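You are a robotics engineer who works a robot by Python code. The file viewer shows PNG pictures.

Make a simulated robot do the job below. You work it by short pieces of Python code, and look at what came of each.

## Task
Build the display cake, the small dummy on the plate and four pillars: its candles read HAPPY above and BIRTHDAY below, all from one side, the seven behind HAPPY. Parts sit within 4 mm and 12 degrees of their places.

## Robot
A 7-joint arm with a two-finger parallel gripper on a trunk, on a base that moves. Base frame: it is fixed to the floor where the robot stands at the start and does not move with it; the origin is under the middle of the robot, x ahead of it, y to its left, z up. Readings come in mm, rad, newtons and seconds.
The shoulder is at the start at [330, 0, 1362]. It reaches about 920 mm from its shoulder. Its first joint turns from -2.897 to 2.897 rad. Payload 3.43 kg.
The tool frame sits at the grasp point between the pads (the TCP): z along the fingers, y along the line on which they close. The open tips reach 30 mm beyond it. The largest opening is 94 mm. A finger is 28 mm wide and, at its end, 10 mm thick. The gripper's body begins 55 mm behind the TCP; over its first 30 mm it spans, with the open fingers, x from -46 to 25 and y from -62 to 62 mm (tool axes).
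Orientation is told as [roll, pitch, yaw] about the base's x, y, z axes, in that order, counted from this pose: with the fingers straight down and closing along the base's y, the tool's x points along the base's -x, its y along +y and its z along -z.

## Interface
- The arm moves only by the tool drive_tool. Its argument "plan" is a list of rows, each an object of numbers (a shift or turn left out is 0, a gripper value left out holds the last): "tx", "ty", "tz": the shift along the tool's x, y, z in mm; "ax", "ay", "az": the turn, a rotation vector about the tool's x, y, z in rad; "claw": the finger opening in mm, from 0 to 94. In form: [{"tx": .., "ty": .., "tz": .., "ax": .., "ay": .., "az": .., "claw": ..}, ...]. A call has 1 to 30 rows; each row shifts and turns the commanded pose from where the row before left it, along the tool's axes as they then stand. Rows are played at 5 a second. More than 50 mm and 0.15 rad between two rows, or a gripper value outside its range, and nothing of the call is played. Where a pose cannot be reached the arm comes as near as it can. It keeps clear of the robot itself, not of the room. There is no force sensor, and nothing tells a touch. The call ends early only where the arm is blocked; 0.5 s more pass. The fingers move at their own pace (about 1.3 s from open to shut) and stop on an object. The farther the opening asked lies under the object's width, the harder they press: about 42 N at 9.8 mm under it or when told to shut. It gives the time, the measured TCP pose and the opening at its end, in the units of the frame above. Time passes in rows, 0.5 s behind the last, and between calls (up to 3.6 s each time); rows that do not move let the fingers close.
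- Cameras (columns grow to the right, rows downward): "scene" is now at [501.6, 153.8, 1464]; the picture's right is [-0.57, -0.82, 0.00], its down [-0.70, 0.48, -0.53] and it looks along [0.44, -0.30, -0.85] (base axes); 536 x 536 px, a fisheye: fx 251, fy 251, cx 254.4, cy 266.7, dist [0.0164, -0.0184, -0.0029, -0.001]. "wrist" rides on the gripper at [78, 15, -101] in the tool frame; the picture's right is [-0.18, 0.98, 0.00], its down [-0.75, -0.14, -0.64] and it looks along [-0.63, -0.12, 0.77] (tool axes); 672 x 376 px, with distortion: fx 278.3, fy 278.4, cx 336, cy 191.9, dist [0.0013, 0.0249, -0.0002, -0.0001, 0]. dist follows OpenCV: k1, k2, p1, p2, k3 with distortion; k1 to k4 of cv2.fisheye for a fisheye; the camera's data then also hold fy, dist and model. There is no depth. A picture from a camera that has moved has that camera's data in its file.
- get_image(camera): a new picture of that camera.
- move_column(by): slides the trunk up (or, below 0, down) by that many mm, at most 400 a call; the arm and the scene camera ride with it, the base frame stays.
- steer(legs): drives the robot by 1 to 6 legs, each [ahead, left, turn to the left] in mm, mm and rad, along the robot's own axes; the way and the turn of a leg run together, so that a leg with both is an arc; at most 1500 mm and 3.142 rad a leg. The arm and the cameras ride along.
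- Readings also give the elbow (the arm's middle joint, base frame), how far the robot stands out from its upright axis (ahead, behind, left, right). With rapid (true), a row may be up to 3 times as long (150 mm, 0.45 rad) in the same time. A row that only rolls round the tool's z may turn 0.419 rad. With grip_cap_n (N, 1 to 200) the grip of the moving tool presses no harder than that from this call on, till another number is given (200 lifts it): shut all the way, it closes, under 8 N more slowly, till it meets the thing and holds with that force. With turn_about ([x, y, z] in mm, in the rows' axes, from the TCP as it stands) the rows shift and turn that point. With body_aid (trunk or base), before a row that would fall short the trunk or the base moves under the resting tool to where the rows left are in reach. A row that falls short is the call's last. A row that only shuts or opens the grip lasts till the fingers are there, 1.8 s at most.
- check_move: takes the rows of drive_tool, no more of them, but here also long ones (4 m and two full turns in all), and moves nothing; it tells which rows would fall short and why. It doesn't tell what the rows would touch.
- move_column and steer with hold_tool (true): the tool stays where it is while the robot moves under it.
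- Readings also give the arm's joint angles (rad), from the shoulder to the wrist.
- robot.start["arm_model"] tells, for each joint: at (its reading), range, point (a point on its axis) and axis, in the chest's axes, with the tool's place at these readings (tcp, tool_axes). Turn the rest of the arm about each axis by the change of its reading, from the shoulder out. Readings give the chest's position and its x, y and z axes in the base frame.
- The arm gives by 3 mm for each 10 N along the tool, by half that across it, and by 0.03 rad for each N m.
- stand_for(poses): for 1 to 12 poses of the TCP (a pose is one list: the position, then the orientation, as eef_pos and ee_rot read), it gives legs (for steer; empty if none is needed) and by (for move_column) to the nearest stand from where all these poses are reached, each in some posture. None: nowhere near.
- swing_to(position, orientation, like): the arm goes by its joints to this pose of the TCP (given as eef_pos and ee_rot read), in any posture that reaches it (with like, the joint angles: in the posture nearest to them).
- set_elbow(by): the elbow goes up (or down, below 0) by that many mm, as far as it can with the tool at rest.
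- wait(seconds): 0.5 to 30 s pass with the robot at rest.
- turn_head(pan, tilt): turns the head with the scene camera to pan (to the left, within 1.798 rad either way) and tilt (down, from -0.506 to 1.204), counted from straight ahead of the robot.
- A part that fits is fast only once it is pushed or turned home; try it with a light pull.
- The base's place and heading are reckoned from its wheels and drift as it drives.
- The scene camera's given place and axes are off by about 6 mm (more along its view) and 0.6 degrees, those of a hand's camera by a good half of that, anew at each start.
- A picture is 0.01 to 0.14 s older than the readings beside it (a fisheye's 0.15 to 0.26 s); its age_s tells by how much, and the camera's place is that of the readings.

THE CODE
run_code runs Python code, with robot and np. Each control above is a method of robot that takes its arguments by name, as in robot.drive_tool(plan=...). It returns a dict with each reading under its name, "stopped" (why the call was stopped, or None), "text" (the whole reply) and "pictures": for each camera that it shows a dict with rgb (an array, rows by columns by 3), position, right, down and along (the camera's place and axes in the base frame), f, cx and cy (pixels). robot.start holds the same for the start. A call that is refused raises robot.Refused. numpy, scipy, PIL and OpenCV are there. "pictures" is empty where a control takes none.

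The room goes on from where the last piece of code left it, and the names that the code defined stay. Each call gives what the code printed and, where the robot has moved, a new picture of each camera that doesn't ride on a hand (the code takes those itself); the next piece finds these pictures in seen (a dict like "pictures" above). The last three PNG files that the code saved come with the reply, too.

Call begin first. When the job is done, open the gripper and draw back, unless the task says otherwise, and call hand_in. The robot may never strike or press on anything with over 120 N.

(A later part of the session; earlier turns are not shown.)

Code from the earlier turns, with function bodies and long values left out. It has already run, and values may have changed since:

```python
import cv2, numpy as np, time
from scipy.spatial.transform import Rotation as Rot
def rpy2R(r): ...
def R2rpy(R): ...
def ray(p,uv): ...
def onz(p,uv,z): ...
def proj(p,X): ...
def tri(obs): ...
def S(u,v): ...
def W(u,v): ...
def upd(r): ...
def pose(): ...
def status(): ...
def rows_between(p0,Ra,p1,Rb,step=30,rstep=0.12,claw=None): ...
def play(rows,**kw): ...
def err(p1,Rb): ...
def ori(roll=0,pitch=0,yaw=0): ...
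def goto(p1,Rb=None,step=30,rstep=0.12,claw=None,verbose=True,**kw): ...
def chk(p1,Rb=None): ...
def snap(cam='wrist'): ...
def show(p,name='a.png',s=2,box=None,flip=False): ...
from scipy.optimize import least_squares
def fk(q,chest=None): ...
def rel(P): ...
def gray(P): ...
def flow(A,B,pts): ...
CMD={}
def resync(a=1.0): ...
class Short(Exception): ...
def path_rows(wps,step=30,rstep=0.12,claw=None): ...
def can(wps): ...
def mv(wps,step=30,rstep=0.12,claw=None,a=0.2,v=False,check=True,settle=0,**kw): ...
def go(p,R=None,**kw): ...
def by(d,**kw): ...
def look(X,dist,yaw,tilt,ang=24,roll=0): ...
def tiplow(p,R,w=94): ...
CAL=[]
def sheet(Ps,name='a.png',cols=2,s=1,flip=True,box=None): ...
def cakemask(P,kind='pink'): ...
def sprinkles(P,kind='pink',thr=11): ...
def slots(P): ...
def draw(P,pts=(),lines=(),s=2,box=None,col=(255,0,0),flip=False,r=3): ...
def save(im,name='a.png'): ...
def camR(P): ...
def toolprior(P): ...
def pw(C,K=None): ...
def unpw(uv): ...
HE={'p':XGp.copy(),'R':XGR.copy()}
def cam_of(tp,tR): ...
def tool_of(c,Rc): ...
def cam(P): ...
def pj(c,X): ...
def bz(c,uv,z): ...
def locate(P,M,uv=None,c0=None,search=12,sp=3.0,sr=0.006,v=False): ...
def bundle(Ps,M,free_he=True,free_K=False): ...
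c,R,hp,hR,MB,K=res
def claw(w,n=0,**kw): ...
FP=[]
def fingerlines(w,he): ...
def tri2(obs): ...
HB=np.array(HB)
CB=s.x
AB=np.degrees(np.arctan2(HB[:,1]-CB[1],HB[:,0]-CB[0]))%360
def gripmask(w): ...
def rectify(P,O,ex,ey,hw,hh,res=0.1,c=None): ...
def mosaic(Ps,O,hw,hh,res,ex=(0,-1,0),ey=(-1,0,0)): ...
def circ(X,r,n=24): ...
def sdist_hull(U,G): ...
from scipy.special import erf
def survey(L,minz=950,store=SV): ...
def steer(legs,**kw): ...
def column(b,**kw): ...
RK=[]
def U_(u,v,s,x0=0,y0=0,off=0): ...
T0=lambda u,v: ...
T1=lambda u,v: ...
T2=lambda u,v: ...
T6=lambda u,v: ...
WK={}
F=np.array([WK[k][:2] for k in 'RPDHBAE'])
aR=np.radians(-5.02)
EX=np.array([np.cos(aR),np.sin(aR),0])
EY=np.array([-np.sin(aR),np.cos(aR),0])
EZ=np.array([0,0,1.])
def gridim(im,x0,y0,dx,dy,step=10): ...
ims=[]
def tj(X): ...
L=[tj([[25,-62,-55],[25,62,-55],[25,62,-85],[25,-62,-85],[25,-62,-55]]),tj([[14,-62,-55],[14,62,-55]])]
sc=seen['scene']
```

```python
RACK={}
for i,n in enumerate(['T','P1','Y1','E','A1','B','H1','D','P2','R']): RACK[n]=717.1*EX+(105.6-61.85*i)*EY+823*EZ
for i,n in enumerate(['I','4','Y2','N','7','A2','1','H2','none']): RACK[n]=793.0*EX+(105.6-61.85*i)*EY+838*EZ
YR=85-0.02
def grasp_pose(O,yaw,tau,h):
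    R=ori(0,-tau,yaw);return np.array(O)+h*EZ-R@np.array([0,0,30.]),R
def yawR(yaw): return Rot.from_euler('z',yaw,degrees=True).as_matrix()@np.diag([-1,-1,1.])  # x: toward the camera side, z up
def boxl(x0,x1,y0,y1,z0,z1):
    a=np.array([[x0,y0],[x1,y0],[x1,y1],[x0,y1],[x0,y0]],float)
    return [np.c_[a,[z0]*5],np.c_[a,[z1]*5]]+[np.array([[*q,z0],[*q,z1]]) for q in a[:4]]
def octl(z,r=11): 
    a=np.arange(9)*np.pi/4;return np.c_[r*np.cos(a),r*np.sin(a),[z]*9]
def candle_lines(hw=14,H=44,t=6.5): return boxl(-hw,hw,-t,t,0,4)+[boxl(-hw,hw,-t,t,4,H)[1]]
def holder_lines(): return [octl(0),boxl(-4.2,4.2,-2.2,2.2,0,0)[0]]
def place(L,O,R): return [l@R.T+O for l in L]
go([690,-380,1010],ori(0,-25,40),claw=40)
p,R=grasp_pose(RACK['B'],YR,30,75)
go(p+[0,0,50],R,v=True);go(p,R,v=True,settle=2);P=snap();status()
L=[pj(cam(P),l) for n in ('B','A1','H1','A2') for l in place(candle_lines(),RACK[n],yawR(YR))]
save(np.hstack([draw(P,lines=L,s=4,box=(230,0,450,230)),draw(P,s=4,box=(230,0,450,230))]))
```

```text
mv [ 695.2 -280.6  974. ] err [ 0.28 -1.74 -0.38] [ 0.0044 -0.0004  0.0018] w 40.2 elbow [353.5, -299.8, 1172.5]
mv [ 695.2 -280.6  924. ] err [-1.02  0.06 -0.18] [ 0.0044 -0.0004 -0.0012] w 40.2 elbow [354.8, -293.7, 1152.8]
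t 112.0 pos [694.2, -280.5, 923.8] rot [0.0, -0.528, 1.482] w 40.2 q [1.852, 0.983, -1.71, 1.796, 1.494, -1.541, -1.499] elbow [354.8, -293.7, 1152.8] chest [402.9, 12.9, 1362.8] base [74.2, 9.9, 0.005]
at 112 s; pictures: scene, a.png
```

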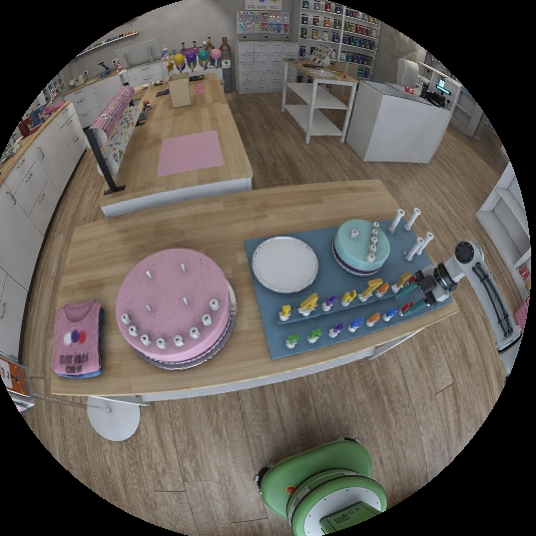

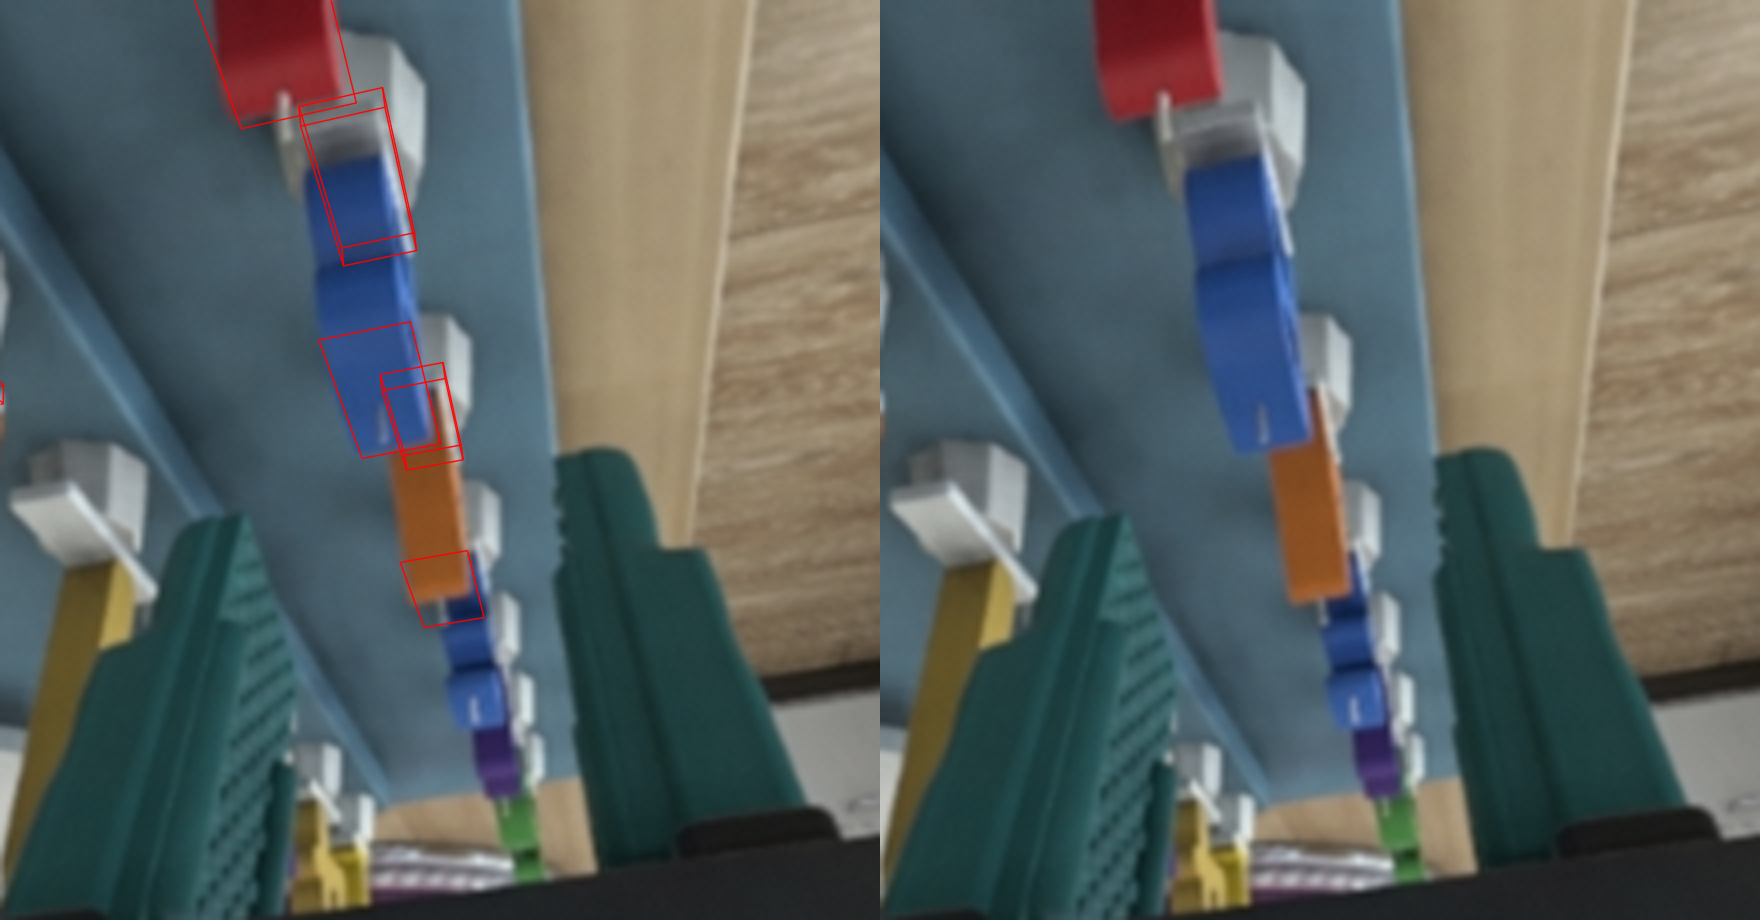

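```python
O=RACK['B']+0.7*EX+1.0*EY
p,R=grasp_pose(O,YR,30,19)
go(p,R,step=12,v=True,settle=2);P=snap();status()
L=[pj(cam(P),l) for l in place(candle_lines(t=6),O,yawR(YR))]
L2=[pj(cam_of(CMD['p'],CMD['R']),l) for l in place(candle_lines(t=6),O,yawR(YR))]
save(np.hstack([draw(P,lines=L,s=4,box=(260,40,420,230)),draw(P,lines=L2,s=4,box=(260,40,420,230),col=(255,255,0)),draw(P,s=4,box=(260,40,420,230))]))
```

```text
mv [ 696.  -279.6  868. ] err [0.1  1.03 0.42] [ 0.0044 -0.0004 -0.0012] w 40.2 elbow [369.2, -277.9, 1127.3]
t 113.6 pos [696.1, -278.6, 868.4] rot [0.0, -0.528, 1.482] w 40.2 q [1.82, 0.916, -1.752, 1.665, 1.428, -1.482, -1.588] elbow [369.2, -277.9, 1127.3] chest [402.9, 12.9, 1362.8] base [74.2, 9.9, 0.005]
at 114 s; pictures: scene, a.png
```

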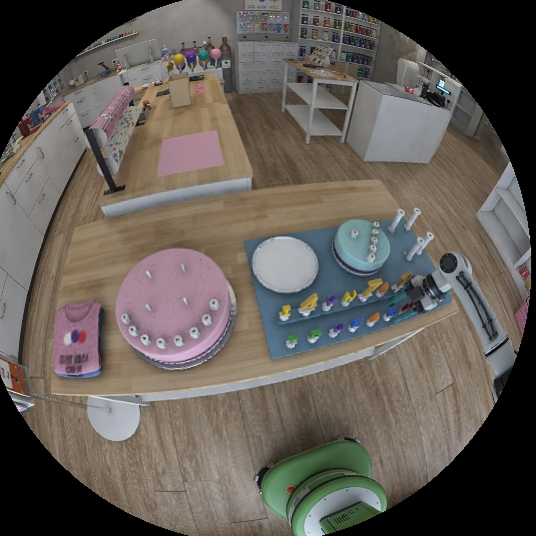

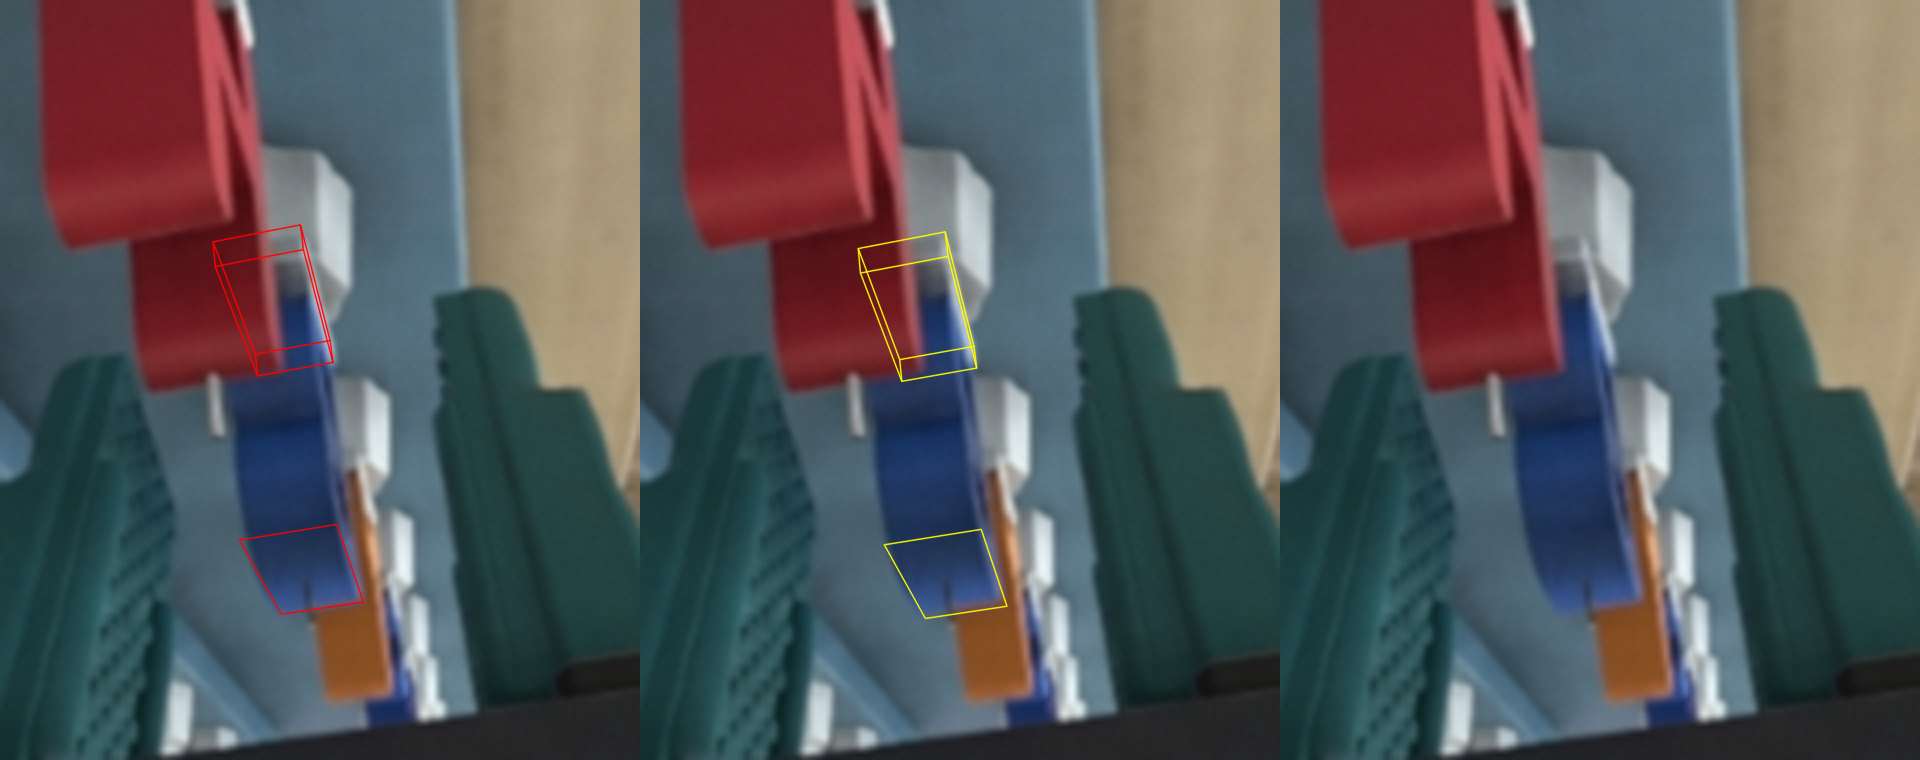

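```python
by(0.5*EX,a=0)
print(claw(0,3,grip_cap_n=20));G0=snap();status()
by([0,0,8],step=3,a=0,v=True);G1=snap()
by([0,0,22],step=6,a=0,v=True);G2=snap()
by([0,0,50],step=15,v=True,settle=2);G3=snap()
save(np.hstack([draw(P,s=4,box=(270,20,390,230)) for P in (G0,G1,G2,G3)]))
```

```text
11.6
t 117.1 pos [696.7, -279.4, 868.0] rot [0.005, -0.524, 1.483] w 11.6 q [1.815, 0.916, -1.751, 1.662, 1.426, -1.484, -1.587] elbow [368.6, -279.5, 1129.5] chest [402.9, 12.9, 1362.9] base [74.2, 9.9, 0.005]
mv [ 696.5 -279.5  876.1] err [0.58 0.36 0.44] [-0.0001  0.0044  0.0026] w 11.6 elbow [369.2, -278.5, 1132.1]
mv [ 696.5 -279.5  898.1] err [-0.22 -0.24 -0.46] [-0.0001  0.0044  0.0026] w 11.6 elbow [364.1, -285.9, 1142.2]
mv [ 696.5 -279.5  948.1] err [1.28 1.76 1.64] [-0.0001  0.0044  0.0026] w 11.6 elbow [355.0, -295.7, 1158.6]
at 121 s; pictures: scene, a.png
```

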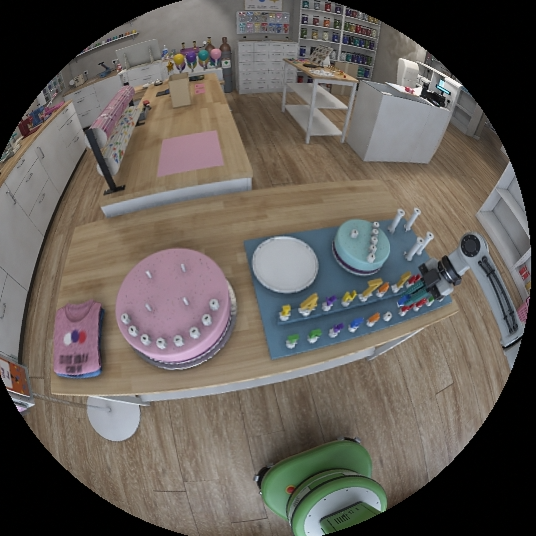

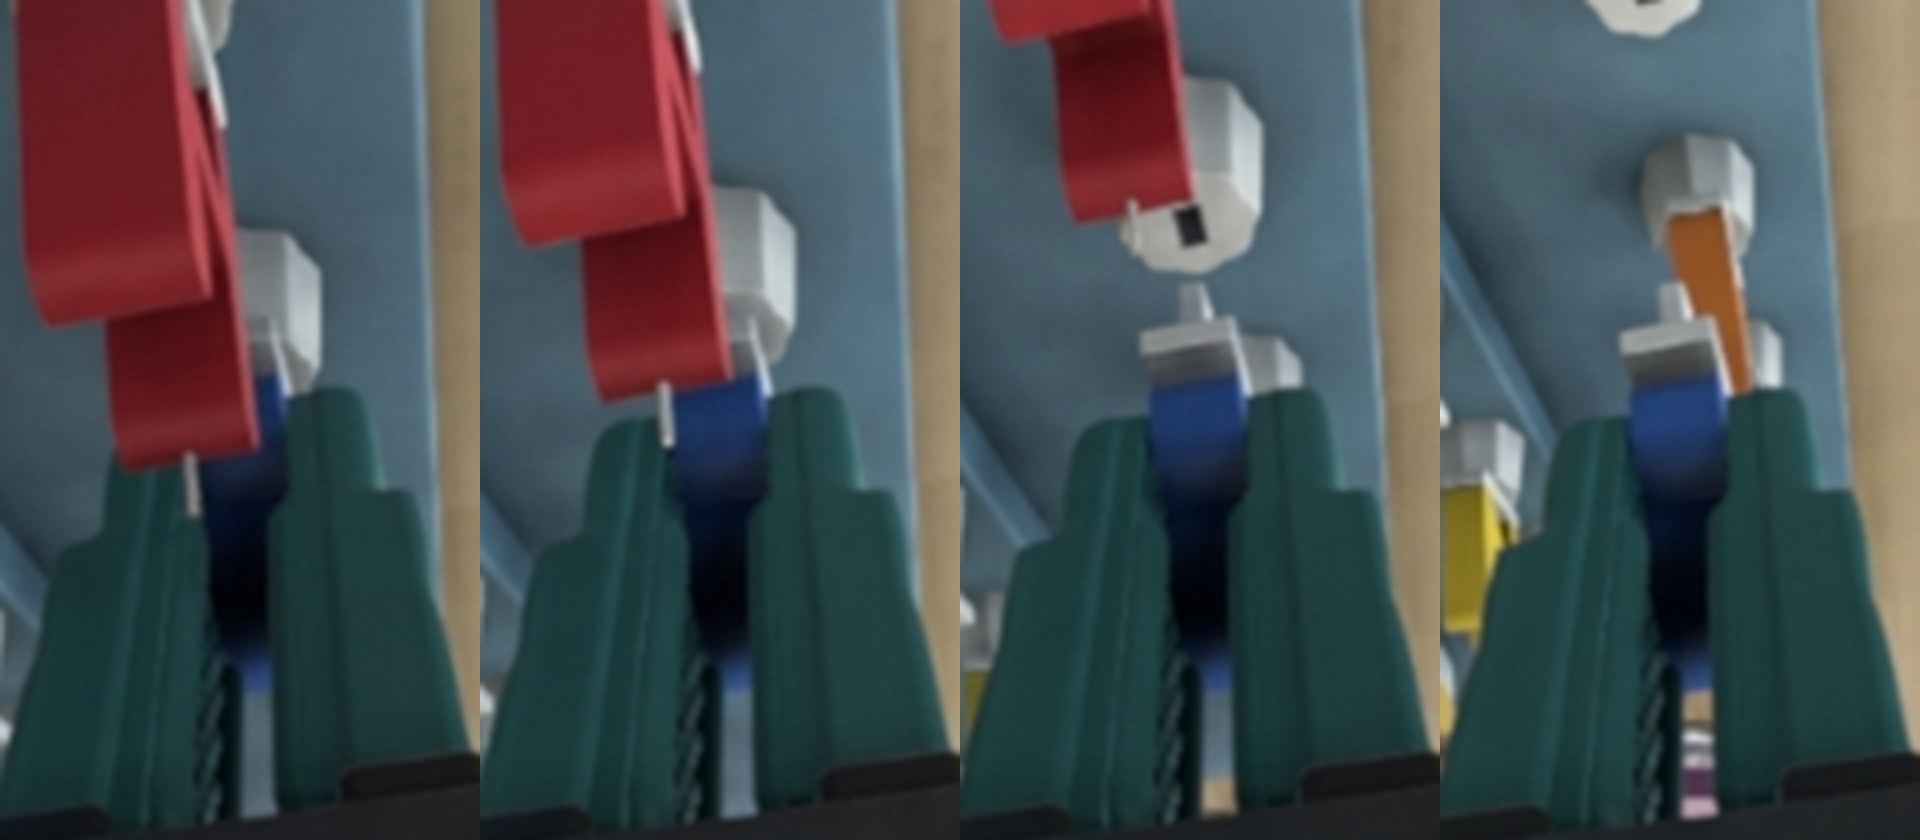

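```python
by([0,0,50])
upd(robot.turn_head(pan=-0.2,tilt=0.2));sc=snap('scene');print(sc['position'],sc['along'])
O=sc['position']+np.array([150,-20,-25]);p,R=grasp_pose(O,YR,30,19)
wp=[([790,-150,1100],R),([800,60,1350],R),(p,R)]
print(can(wp))
mv(wp,v=True,settle=2);sc=snap('scene');u=proj(sc,O)[0].astype(int);print(u);status()
show(sc,'a.png',s=8,box=(u[0]-60,u[1]-70,u[0]+60,u[1]+50))
```

```text
[ 610.8  188.6 1538. ] [ 0.9611 -0.1905 -0.2002]
(True, 'every row is in reach')
mv [ 759.5  153.7 1558. ] err [-0.69  1.04 -0.38] [-0.0014  0.0027  0.0013] w 11.6 elbow [655.9, -204.8, 1526.6]
[239 254]
t 128.8 pos [758.8, 154.7, 1557.6] rot [0.003, -0.522, 1.483] w 11.6 q [0.78, 1.96, -0.684, 1.895, 2.323, -1.642, 0.065] elbow [655.9, -204.8, 1526.6] chest [402.2, 12.3, 1360.3] base [74.2, 9.9, 0.005]
at 129 s; pictures: scene, a.png
```

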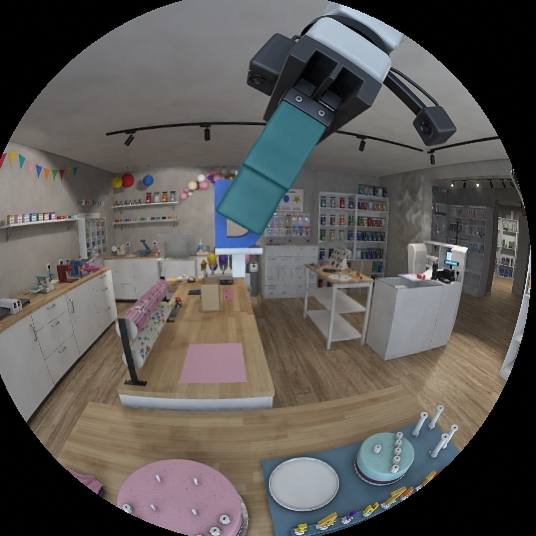

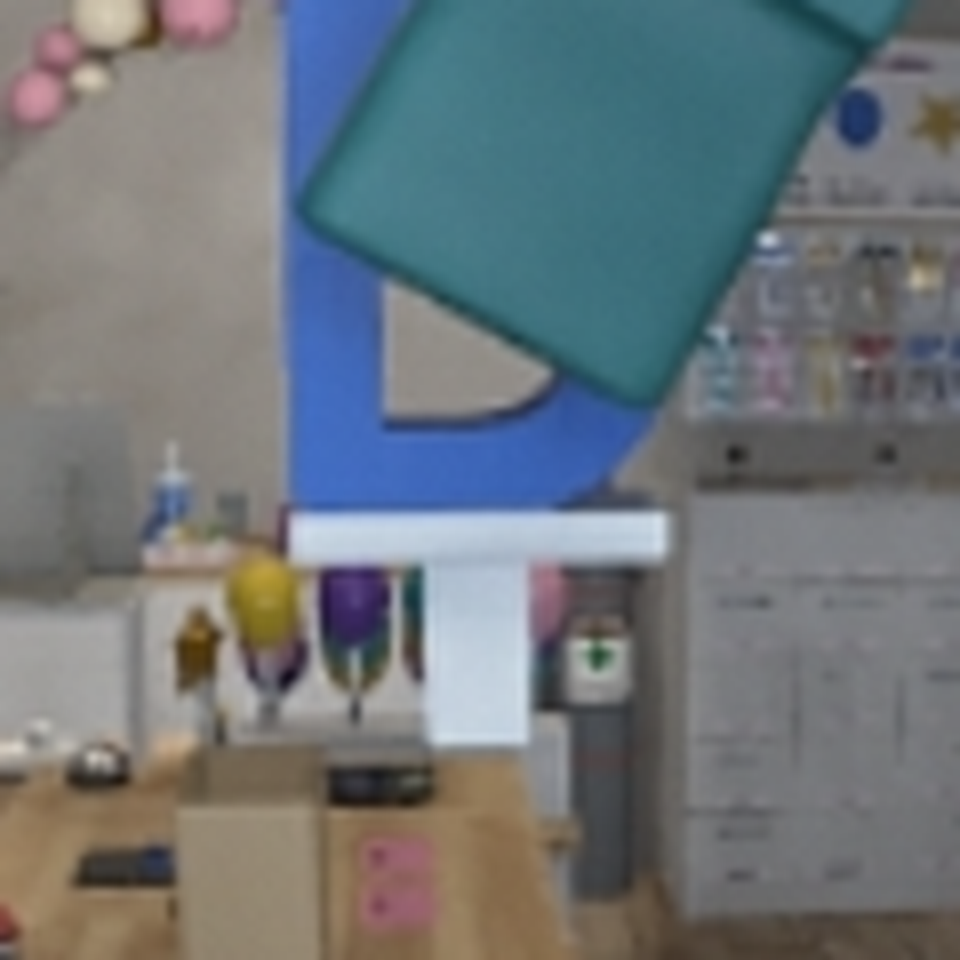

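```python
im=sc['rgb'].astype(float)
np.set_printoptions(linewidth=200,suppress=True)
x0,y0=u[0]-60,u[1]-70
for v in (66,67,72,76,80,84,88,90,91,92,93): print(v,im[y0+v,x0+50:x0+70,2].astype(int))
print(im[y0+66,x0+33:x0+40,2].astype(int),im[y0+66,x0+80:x0+87,2].astype(int))
print(im[y0+60:y0+97,x0+59,2].astype(int));print(im[y0+60:y0+75,x0+40,0].astype(int));print(im[y0+60:y0+75,x0+76,2].astype(int))
Wh=snap();save(np.hstack([draw(Wh,s=10,box=(305,75,360,135)),draw(G2,s=10,box=(305,75,360,135))]))
```

```text
66 [225 226 224 223 223 223 222 221 222 221 220 218 216 216 215 217 218 217 216 216]
67 [221 221 219 218 219 218 217 217 215 214 215 211 211 211 211 212 212 212 211 211]
72 [101  81 102 191 204 207 208 208 210 211 211 211 213 214 210 198 151 135 132 127]
76 [107  68  92 203 213 215 212 210 210 212 211 212 212 213 213 206 142 121 113 109]
80 [ 91  51  82 204 219 224 221 220 219 219 220 218 218 220 222 219 161 103  71  72]
84 [159 108  82 191 218 225 222 222 223 223 221 221 222 223 227 219 140  87  63  65]
88 [163 165 176 207 219 222 223 222 223 223 225 224 223 223 225 215 129  72  50  54]
90 [139 137 146 185 215 224 224 222 224 223 222 223 223 225 224 218 164 150 151 151]
91 [129 128 138 178 214 226 225 223 224 224 224 224 224 224 225 217 168 151 149 151]
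92 [106 106 120 160 206 220 219 217 217 218 218 217 217 217 216 209 161 146 144 145]
93 [107 107 109 116 147 151 145 145 145 144 142 142 139 142 149 156 146 144 143 146]
[108 102  86 194 228 234 230] [223 225 226 169 124 107 121]
[186 181 173 167 218 224 221 214 209 200 199 209 211 212 211 211 212 215 217 218 219 220 220 222 223 223 223 223 223 222 223 224 218 144 111  98  90]
[ 66  66  65  66 149 192 201 197 195 187 154  83  61  54  49]
[114  95  90 107 202 223 220 215 211 179 129  76  79  74  74]
at 129 s; pictures: a.png
```

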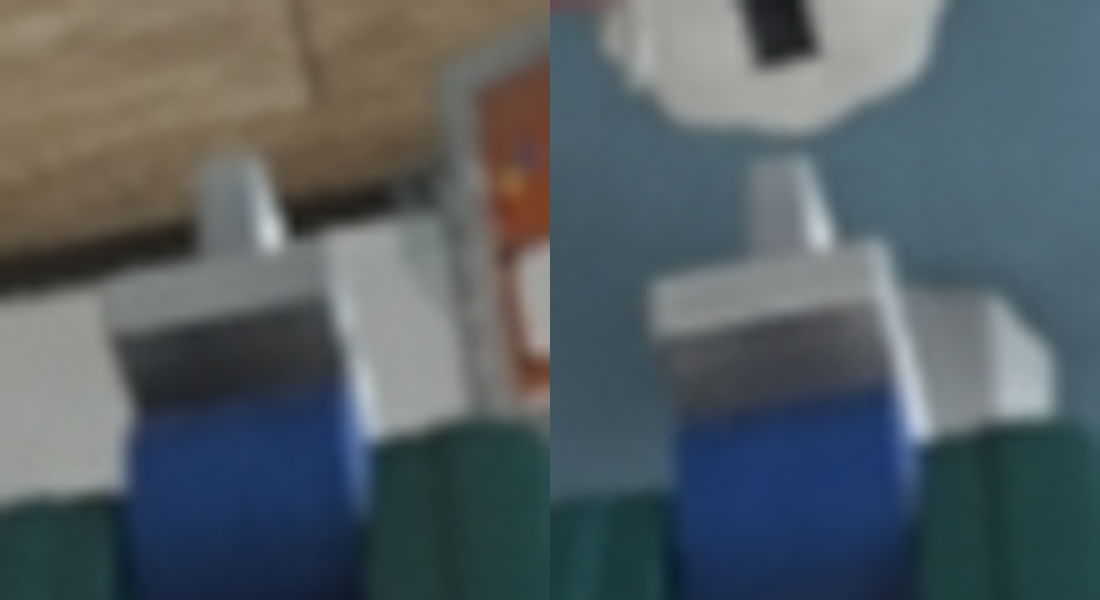

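```python
p,R=grasp_pose(803*EX-180*EY+985*EZ,YR,30,19)
mv([([800,60,1350],R),([790,-150,1100],R),(p,R)],v=True,settle=2);upd(robot.turn_head(pan=-0.2,tilt=1.0));status()
IH=snap()
def softpoly(U,G,sig):
    n=len(U);c=U.mean(0);m=np.ones(len(G));
    for i in range(n):
        a,b=U[i],U[(i+1)%n];t=b-a;nn=np.array([t[1],-t[0]])/np.linalg.norm(t)
        if (c-a)@nn<0: nn=-nn
        m=m*(0.5+0.5*erf(((G-a)@nn)/(sig*1.414)))
    return m
def inhand_T(x,tau):
    # candle frame in the tool frame; x=(dx toward camera side, dy, h, dphi deg)
    Rw=ori(0,-tau,0);Rc=Rw.T@yawR(0)@Rot.from_euler('y',x[3],degrees=True).as_matrix()
    return np.array([0,0,30.])+Rw.T@yawR(0)@np.array([x[0],x[1],-x[2]]),Rc
BW,BT,BL=3.9,1.85,14.
def cfaces(hw=14,bt=None,t=6):
    bt=bt or BT
    # the camera lies on the candle's -y side
    return [np.array(f,float) for f in ([[BW,-bt,-BL],[BW,bt,-BL],[BW,bt,0],[BW,-bt,0]],[[BW,-bt,-BL],[-BW,-bt,-BL],[-BW,-bt,0],[BW,-bt,0]],
      [[hw,-t,0],[hw,t,0],[hw,t,4],[hw,-t,4]],[[hw,-t,0],[-hw,-t,0],[-hw,-t,4],[hw,-t,4]],[[hw,-t,4],[hw,t,4],[-hw,t,4],[-hw,-t,4]])]
def hullpts(U):
    from scipy.spatial import ConvexHull
    return U[ConvexHull(U).vertices]
def fit_inhand(P,tau,h,hw=14,x0=None,free=False,name='a.png',sh=0.5,sphi=0.5,blade=True):
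    def faces(x):
        O,Rc=inhand_T(x,tau);return [tj(f@Rc.T+O) for f in cfaces(hw,x[5] if free else None,x[6] if free else 6)]
    im=P['rgb'].astype(float)
    def setup(x):
        F=faces(x);A=np.vstack(F[:3]);lo=np.floor(A.min(0)-6).astype(int);hi=np.ceil(A.max(0)+6).astype(int)
        yy,xx=np.mgrid[lo[1]:hi[1],lo[0]:hi[0]];G=np.stack([xx,yy],-1).reshape(-1,2)
        d=np.minimum(sdist_hull(np.vstack(F[:2]),G),sdist_hull(F[2],G));a,b=F[2][2],F[2][3];nn=np.array([-(b-a)[1],(b-a)[0]]);nn/=np.linalg.norm(nn);nn*=np.sign(nn[1])
        G=G[(d<4.5)&((G-a)@nn<1.5)];return G,im[G[:,1],G[:,0]]
    def res(x,G,I,ret=False):
        F=faces(x);s=x[4];mb=softpoly(hullpts(np.vstack(F[:2])),G,s);mp=softpoly(hullpts(np.vstack(F[2:])),G,s)
        b1=softpoly(F[1],G,s);p1=softpoly(F[3],G,s);p2=softpoly(F[4],G,s)
        bg=(1-mb)*(1-mp);g=(G-G.mean(0))/15
        A=np.stack([bg,bg*g[:,0],bg*g[:,1],mb*(1-mp),mb*(1-mp)*g[:,1],b1*(1-mp),mp,p1,p2],1)
        c=np.linalg.solve(A.T@A+1e-3*np.eye(9),A.T@I);e=A@c-I
        if ret: return e
        return np.r_[e.ravel()/8,(x[2]-h)/sh*3,x[3]/sphi*3]
    x=np.array([0,0,h,0,0.9]+([BT,6] if free else []),float)
    if x0 is not None: x[:4]=x0
    best=None
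    for dx in (-2,0,2):
        xs=x.copy();xs[0]+=dx
        for it in range(2):
            G,I=setup(xs);s=least_squares(res,xs,args=(G,I),loss='soft_l1',diff_step=None,max_nfev=25);xs=s.x
        rms=np.sqrt(np.mean(res(xs,G,I,True)**2))
        if best is None or rms<best[0]: best=(rms,xs)
    rms,x=best;print('inhand',x.round(2),'rms',round(rms,1))
    if name:
        F=faces(x);c=F[2].mean(0).astype(int);box=(c[0]-25,c[1]-28,c[0]+25,c[1]+22)
        P['dbg']=draw(P,lines=[np.vstack([f,f[:1]]) for f in F],s=8,box=box);save(np.hstack([P['dbg'],draw(P,s=8,box=box)]),name)
    return x
x=fit_inhand(IH,30,19,free=True);x=fit_inhand(G2,30,19,name=None);x=fit_inhand(IH,30,19)
show(IH,'b.png',s=2,box=(150,0,520,230))
```

```text
mv [ 782.9 -264.5 1030. ] err [-0.36  1.12  0.02] [0.0007 0.0034 0.0018] w 11.6 elbow [433.0, -310.3, 1179.0]
t 136.0 pos [782.7, -263.3, 1029.7] rot [0.004, -0.524, 1.483] w 11.6 q [1.59, 1.035, -1.417, 1.789, 1.583, -1.691, -1.29] elbow [433.0, -310.3, 1179.0] chest [402.2, 12.2, 1360.7] base [74.2, 9.9, 0.005]
inhand [ 0.3  -0.53 19.05 -2.2   0.78  1.94  6.35] rms 10.2
inhand [ 4.3  -0.95 15.29 -0.28  0.88] rms 10.6
inhand [ 4.32 -1.01 15.7  -1.51  0.8 ] rms 10.5
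at 136 s; pictures: scene, a.png, b.png
```

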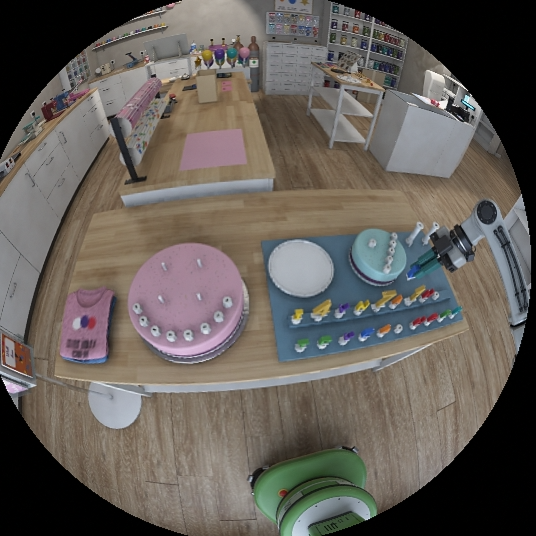

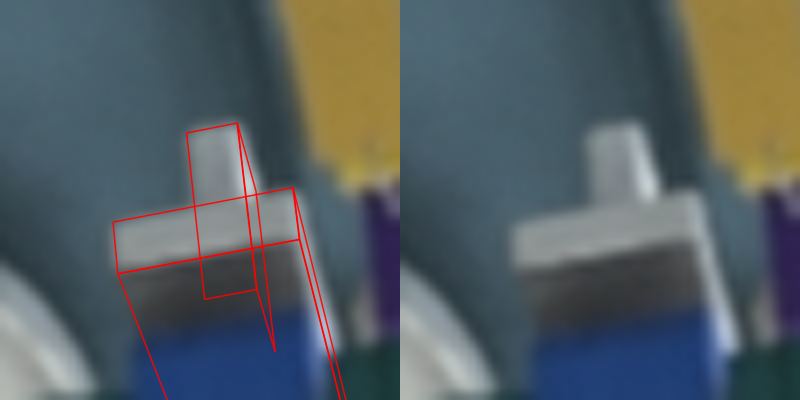

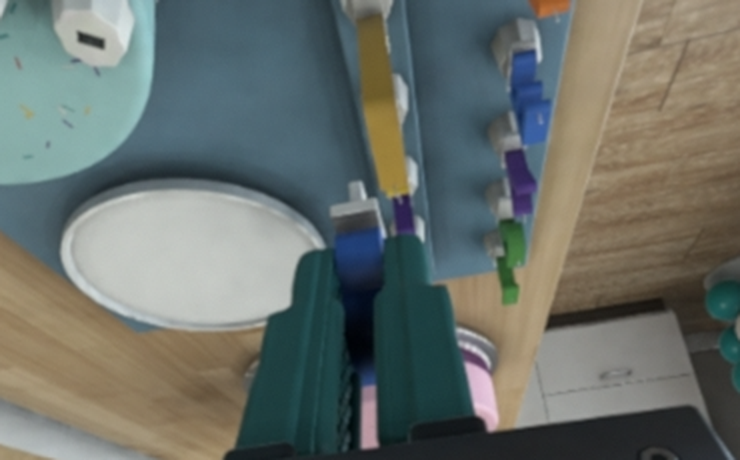

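```python
def lin(P):
    Q=dict(P);Q['rgb']=((P['rgb']/255.)**2.2*400);return Q
for P in (IH,G2,Wh):
    fit_inhand(lin(P),30,19,free=True,name=None,sh=0.05,sphi=0.05);fit_inhand(P,30,19,free=True,name=None,sh=0.05,sphi=0.05)
# slot size, in linear light and in plain grey levels
def fit_slot(Ps,X,a,linear=True):
    ex=np.array([-np.sin(a),np.cos(a),0]);ey=np.array([np.cos(a),np.sin(a),0]);D=[]
    for P in Ps:
        U=pj(P['cam'],[X+i*6.2*ex+j*4.2*ey for i,j in((-1,-1),(1,-1),(1,1),(-1,1))])
        if U.min()<2 or U[:,0].max()>669 or U[:,1].max()>373 or np.linalg.norm(P['cam'][0]-X)>250: continue
        lo=np.floor(U.min(0)).astype(int);hi=np.ceil(U.max(0)).astype(int);yy,xx=np.mgrid[lo[1]:hi[1],lo[0]:hi[0]];G=np.stack([xx,yy],-1).reshape(-1,2);G=G[sdist_hull(U,G)<0]
        if gripmask(P['w'])[G[:,1],G[:,0]].any(): continue
        I=P['rgb'][G[:,1],G[:,0]].mean(1);D.append((P['cam'],G,(I/255)**2.2*400 if linear else I))
    def f(x):
        o=[]
        for c,G,I in D:
            m=softpoly(pj(c,[X+(x[0]+i*x[2])*ex+(x[1]+j*x[3])*ey for i,j in((-1,-1),(1,-1),(1,1),(-1,1))]),G,x[4]);A=np.c_[m,1-m];o.append(A@np.linalg.lstsq(A,I,rcond=None)[0]-I)
        return np.concatenate(o)
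    s=least_squares(f,[0,0,4.2,2.2,0.8]);return s.x.round(2),len(D),np.sqrt(np.mean(s.fun**2)).round(1)
for i in (0,3,6): print(fit_slot(CAL,HB[i],np.radians(AB[i])),fit_slot(CAL,HB[i],np.radians(AB[i]),False))
```

```text
inhand [-0.28 -0.42 19.   -0.16  0.76  1.89  6.26] rms 13.2
inhand [-0.14 -0.46 19.   -0.59  0.77  1.97  6.37] rms 11.1
inhand [-0.52 -0.36 19.   -0.    0.83  1.93  6.25] rms 12.4
inhand [-0.48 -0.34 19.   -0.01  0.87  1.99  6.33] rms 8.9
inhand [-0.41 -0.25 19.   -0.    0.83  2.09 13.66] rms 25.2
inhand [ -0.13  -0.52  19.    -0.01   0.87   2.05 -12.42] rms 17.8
(array([-0.14, -0.06,  4.28,  2.28,  0.75]), 2, np.float64(7.1)) (array([-0.09, -0.06,  4.02,  2.08,  0.85]), 2, np.float64(6.1))
(array([-0.02, -0.01,  4.29,  2.29,  0.73]), 7, np.float64(9.6)) (array([-0.01,  0.02,  4.11,  2.1 ,  0.78]), 7, np.float64(7.4))
(array([ 0.07, -0.  ,  4.3 ,  2.29,  0.73]), 4, np.float64(9.6)) (array([ 0.06, -0.01,  4.12,  2.13,  0.78]), 4, np.float64(5.9))
at 136 s; pictures: none, as the robot has not moved
```

```python
PT=6.26;BT=1.9
_cf=cfaces
def cfaces(hw=14,bt=None,t=None): return _cf(hw,bt or BT,PT if t in (None,6) else t)
xin=fit_inhand(lin(IH),30,19,name=None,sh=0.05,sphi=0.05)
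HELD=dict(x=xin,tau=30)
BIG=dict(M=MB,H=HB.copy(),yaw=AB-90,kind='pink',off=np.zeros(3),full=[False]*8,ctr=np.array([CB[0],CB[1]]),rad=148)
BIG['H'][:,2]=913.0
def slot_px(P,c,X,yaw):
    Rc=yawR(yaw);ex,ey=Rc[:,0],Rc[:,1];cs=((-1,-1),(1,-1),(1,1),(-1,1))
    if ((X-c[0])@c[1])[2]<40: return None
    U=pj(c,[X+i*6.6*ex+j*4.4*ey for i,j in cs])
    if U.min()<2 or U[:,0].max()>669 or U[:,1].max()>373: return None
    lo=np.floor(U.min(0)).astype(int);hi=np.ceil(U.max(0)).astype(int);yy,xx=np.mgrid[lo[1]:hi[1],lo[0]:hi[0]];G=np.stack([xx,yy],-1).reshape(-1,2);G=G[sdist_hull(U,G)<0]
    if len(G)<25 or P['occ'][G[:,1],G[:,0]].any(): return None
    I=(P['rgb'][G[:,1],G[:,0]].mean(1)/255)**2.2*400;V=pj(c,[X+i*4.3*ex+j*2.3*ey for i,j in cs])
    def f(x,ret=False):
        m=softpoly(V+x,G,0.75);A=np.c_[m,1-m];k=np.linalg.lstsq(A,I,rcond=None)[0]
        return k if ret else A@k-I
    s=least_squares(f,[0.,0.]);k=f(s.x,True)
    if k[0]>0.45*k[1] or np.sqrt(np.mean(s.fun**2))>0.12*k[1] or np.abs(s.x).max()>3: return None
    return pj(c,X)+s.x
def occlusion(P):
    m=gripmask(P['w']).astype(np.uint8)
    if HELD.get('x') is not None:
        O,Rc=inhand_T(HELD['x'],HELD['tau']);hw=HELD.get('hw',14)
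        for b in (boxl(-hw-.3,hw+.3,-6.6,6.6,-.3,45),boxl(-4.3,4.3,-2.3,2.3,-14.3,0)):
            cv2.fillConvexPoly(m,cv2.convexHull(np.round(tj(np.vstack(b)@Rc.T+O)).astype(np.int32)),1)
    return m>0
def see(site,v=False,P=None):
    P=P or snap();P['occ']=occlusion(P);c0=cam_of(*toolprior(P))
    if 'T' in site: Rm,tm=site['T'];c0=(Rm@c0[0]+tm,Rm@c0[1])
    c0=(c0[0]+site['off'],c0[1])
    S=sprinkles(P,site['kind']);z=np.median(site['M'][:,2])
    X=bz(c0,S[:,:2],z);S=S[(np.linalg.norm(X[:,:2]-site['ctr'],axis=1)<site['rad'])];P['spr']=S
    c,ok,j,rms=locate(P,site['M'],c0=c0,search=8)
    X=site['M'][j[ok]];U=S[ok,:2];Wt=np.full(len(X),1/0.22);ns=[]
    for i,Hh in enumerate(site['H']):
        if site['full'][i]: continue
        u=slot_px(P,c,Hh,site['yaw'][i])
        if u is not None: X=np.vstack([X,Hh]);U=np.vstack([U,u]);Wt=np.r_[Wt,1/0.12];ns.append((i,(u-pj(c,Hh)).round(2).tolist()))
    C=lambda x:(c[0]+x[:3],Rot.from_rotvec(x[3:]/200).as_matrix()@c[1])
    s=least_squares(lambda x:np.r_[((pj(C(x),X)-U)*Wt[:,None]).ravel(),Rot.from_matrix(C(x)[1]@c0[1].T).as_rotvec()/0.004],np.zeros(6),loss='soft_l1');c=C(s.x)
    P['cam']=c;P['tool']=tool_of(*c);P['n']=int(ok.sum());P['rms']=rms;P['ns']=ns
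    if v: print('see n',ok.sum(),'rms',round(rms,2),'slots',ns,'d',(c[0]-c0[0]).round(1))
    return P
def blade(P,site,i):
    """blade tip relative to slot i (x toward camera side, y, z) and rotation error (deg)"""
    O,Rc=inhand_T(HELD['x'],HELD['tau']);tp,tR=P['tool'];Rs=yawR(site['yaw'][i])
    tip=tp+tR@(O+Rc@[0,0,-BL]);return Rs.T@(tip-site['H'][i]),np.degrees(Rot.from_matrix(Rs.T@tR@Rc).as_rotvec())
def tool_for(site,i,z):
    O,Rc=inhand_T(HELD['x'],HELD['tau']);R=yawR(site['yaw'][i])@Rc.T;p=site['H'][i]+z*EZ-R@(O+Rc@[0,0,-BL])-site['off']
    if 'T' in site: Rm,tm=site['T'];return Rm.T@(p-tm),Rm.T@R
    return p,R
def slotview(P,site,i,s=8):
    c=P['cam'];Rs=yawR(site['yaw'][i]);u=pj(c,site['H'][i]).astype(int);box=(u[0]-24,max(0,u[1]-25),u[0]+24,max(0,u[1]-25)+55)
    O,Rc=inhand_T(HELD['x'],HELD['tau']);f=cfaces()[0]
    return draw(P,lines=[pj(c,l) for l in place(holder_lines(),site['H'][i],Rs)]+[tj(np.vstack([f,f[:1]])@Rc.T+O)],s=s,box=box),draw(P,s=s,box=box)
i=0;p,R=tool_for(BIG,i,15)
mv([([800,100,1060],ori(0,-30,50)),(p+[0,0,60],R)],v=True);go(p,R,step=15,settle=2,v=True)
P=see(BIG,True);print(blade(P,BIG,i));save(np.hstack(slotview(P,BIG,i)));save(draw(P,P['spr'],r=7,box=(0,0,672,250)),'b.png');status()
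```

```text
inhand [-0.28 -0.41 19.   -0.09  0.75] rms 13.3
mv [ 857.   440.9 1047. ] err [ 3.13 -0.36 -0.85] [ 0.0013 -0.0014 -0.0023] w 11.6 elbow [682.1, 95.0, 1129.3]
mv [857.  440.9 987. ] err [ 3.83 -0.86 -0.75] [0.0041 0.0015 0.0008] w 11.6 elbow [671.4, 85.5, 1108.5]
see n 75 rms 0.24 slots [(0, [0.22, 0.27])] d [-1.2 -0.5 -0.1]
(array([-1.27858416,  1.84290397, 14.6486205 ]), array([-0.16216243,  0.09330116,  0.06298841]))
t 142.9 pos [860.8, 440.0, 986.2] rot [0.005, -0.525, 0.296] w 11.6 q [-0.134, 0.803, -1.342, 1.555, 0.293, -1.538, 1.211] elbow [671.4, 85.5, 1108.5] chest [403.7, 12.7, 1362.3] base [74.2, 9.9, 0.005]
at 143 s; pictures: scene, a.png, b.png
```

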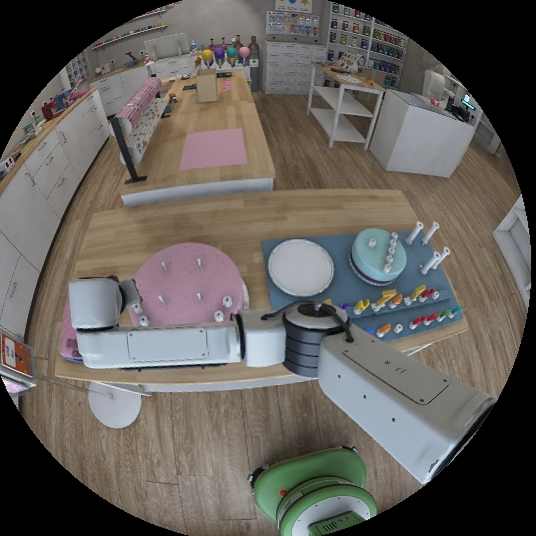

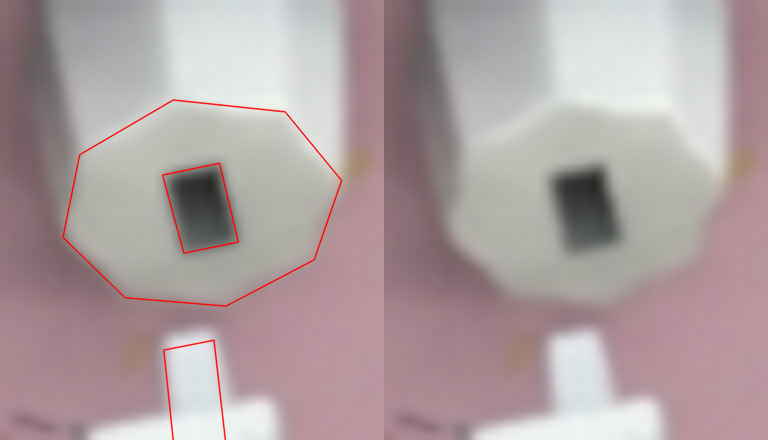

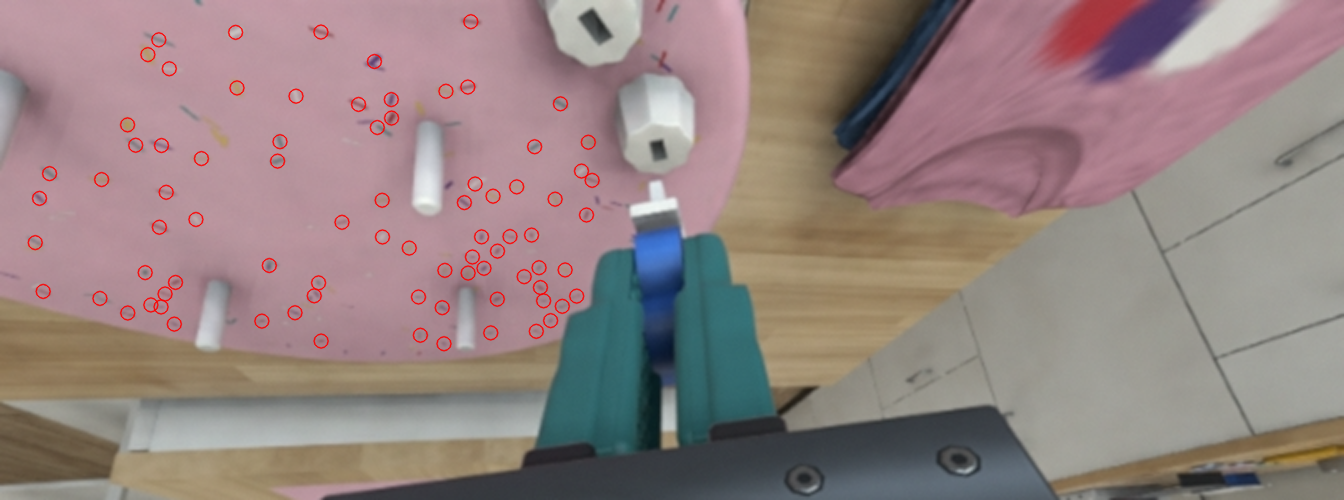

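```python
x=fit_inhand(lin(P),30,19,name=None,sh=0.05,sphi=0.05);x=fit_inhand(P,30,19,name=None,sh=0.05,sphi=0.05);x=fit_inhand(P,30,19,name=None,sh=0.05,sphi=2)
O_,Rc_=inhand_T(HELD['x'],30);L=[tj(np.vstack([f,f[:1]])@Rc_.T+O_) for f in cfaces()[:3]]
save(np.hstack([draw(Q,lines=L,s=8,box=(300,80,356,210)) for Q in (G2,Wh,IH,P)]))
```

```text
inhand [ 0.27 -0.6  19.01 -1.17  0.87] rms 14.7
inhand [ 0.22 -0.56 19.   -1.03  0.82] rms 6.2
inhand [ 0.44 -0.6  19.   -1.75  0.82] rms 6.1
at 143 s; pictures: a.png
```

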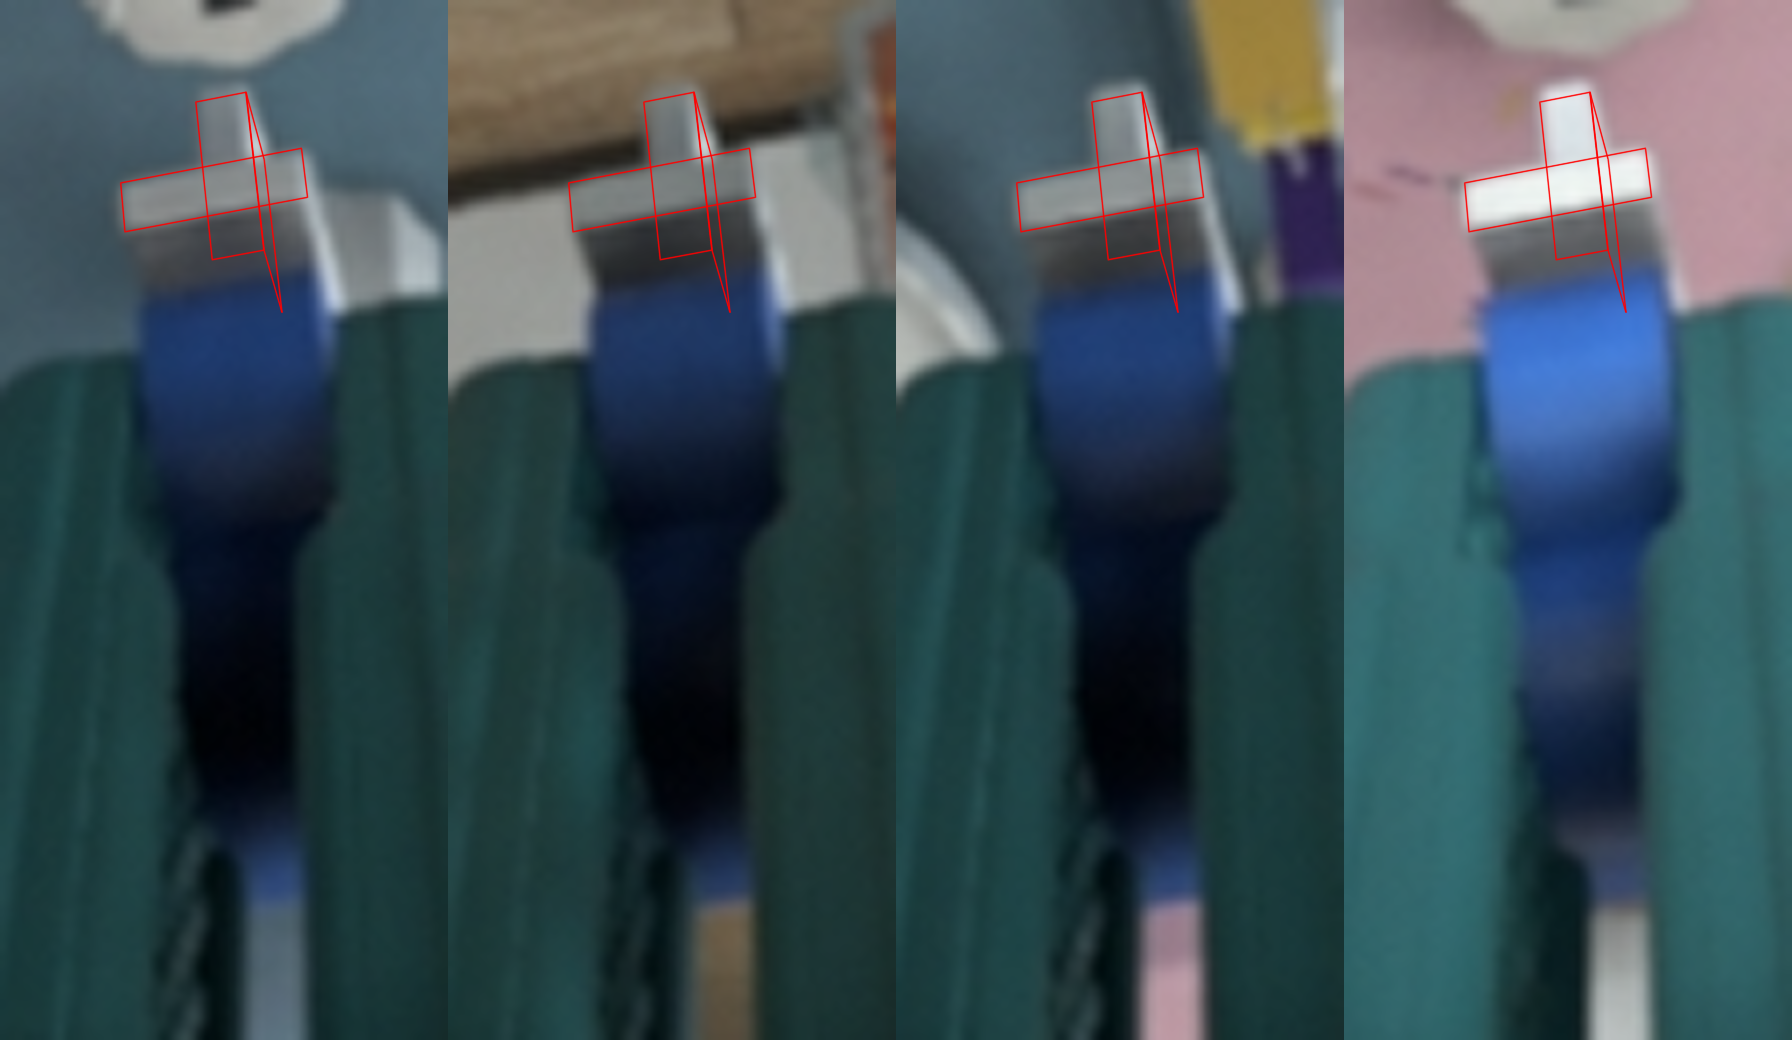

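```python
for BL in (14.5,14.8,15,15.3):
    print(BL);[fit_inhand(lin(Q),30,19,name=None,sh=0.05,sphi=0.02) for Q in (IH,P)]
BL=15.
HELD['x']=fit_inhand(lin(IH),30,19,name=None,sh=0.05,sphi=0.02)
def correct(site,i,e,er,z,gain=1.0,rot=True,step=5,xy=(0,0)):
    Rs=yawR(site['yaw'][i]);
    if 'T' in site: Rs=site['T'][0].T@Rs
    d=Rs@(np.array([xy[0],xy[1],z])-e)*gain
    R=CMD['R'];p=CMD['p']+d
    if rot and np.linalg.norm(er)>0.4:
        O,Rc=inhand_T(HELD['x'],HELD['tau']);tip=O+Rc@[0,0,-BL];R2=Rot.from_rotvec(-Rs@np.radians(er)).as_matrix()@R;p=p+R@tip-R2@tip;R=R2
    go(p,R,step=step,a=0,check=False,settle=1)
P=see(BIG);e,er=blade(P,BIG,i);print(e.round(2),er.round(2))
for z in (6,3,3,3):
    correct(BIG,i,e,er,z);P=see(BIG,True);e,er=blade(P,BIG,i);print(e.round(2),er.round(2))
save(np.hstack(slotview(P,BIG,i)))
```

```text
14.5
inhand [-0.35 -0.38 19.   -0.    0.75] rms 12.4
inhand [-0.12 -0.54 19.   -0.    0.83] rms 13.9
14.8
inhand [-0.39 -0.38 19.    0.    0.73] rms 12.3
inhand [-0.21 -0.53 19.02  0.01  0.84] rms 13.6
15
inhand [-0.42 -0.37 19.    0.    0.73] rms 12.3
inhand [-0.35 -0.51 19.02  0.42  0.83] rms 13.2
15.3
inhand [-0.45 -0.34 19.01  0.01  0.74] rms 12.6
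inhand [-0.56 -0.47 19.02  1.07  0.81] rms 12.8
inhand [-0.42 -0.37 19.    0.    0.73] rms 12.3
[-1.45  1.88 13.62] [-0.15  0.19  0.06]
see n 79 rms 0.28 slots [(1, [0.02, 0.0])] d [ 0.2 -0.5 -0. ]
[-0.71 -0.12  5.65] [-0.19  0.14  0.05]
see n 75 rms 0.21 slots [(1, [-0.03, 0.04])] d [0.7 0.4 0.3]
[ 0.4  -0.39  2.49] [-0.18  0.15  0.02]
see n 74 rms 0.23 slots [(1, [-0.08, 0.07])] d [0.6 0.3 0.3]
[ 0.53 -0.42  2.45] [-0.2   0.16  0.05]
see n 77 rms 0.24 slots [(1, [0.01, 0.09])] d [-0.   0.  -0.3]
[0.69 0.49 3.01] [-0.2   0.17  0.04]
at 145 s; pictures: scene, a.png
```

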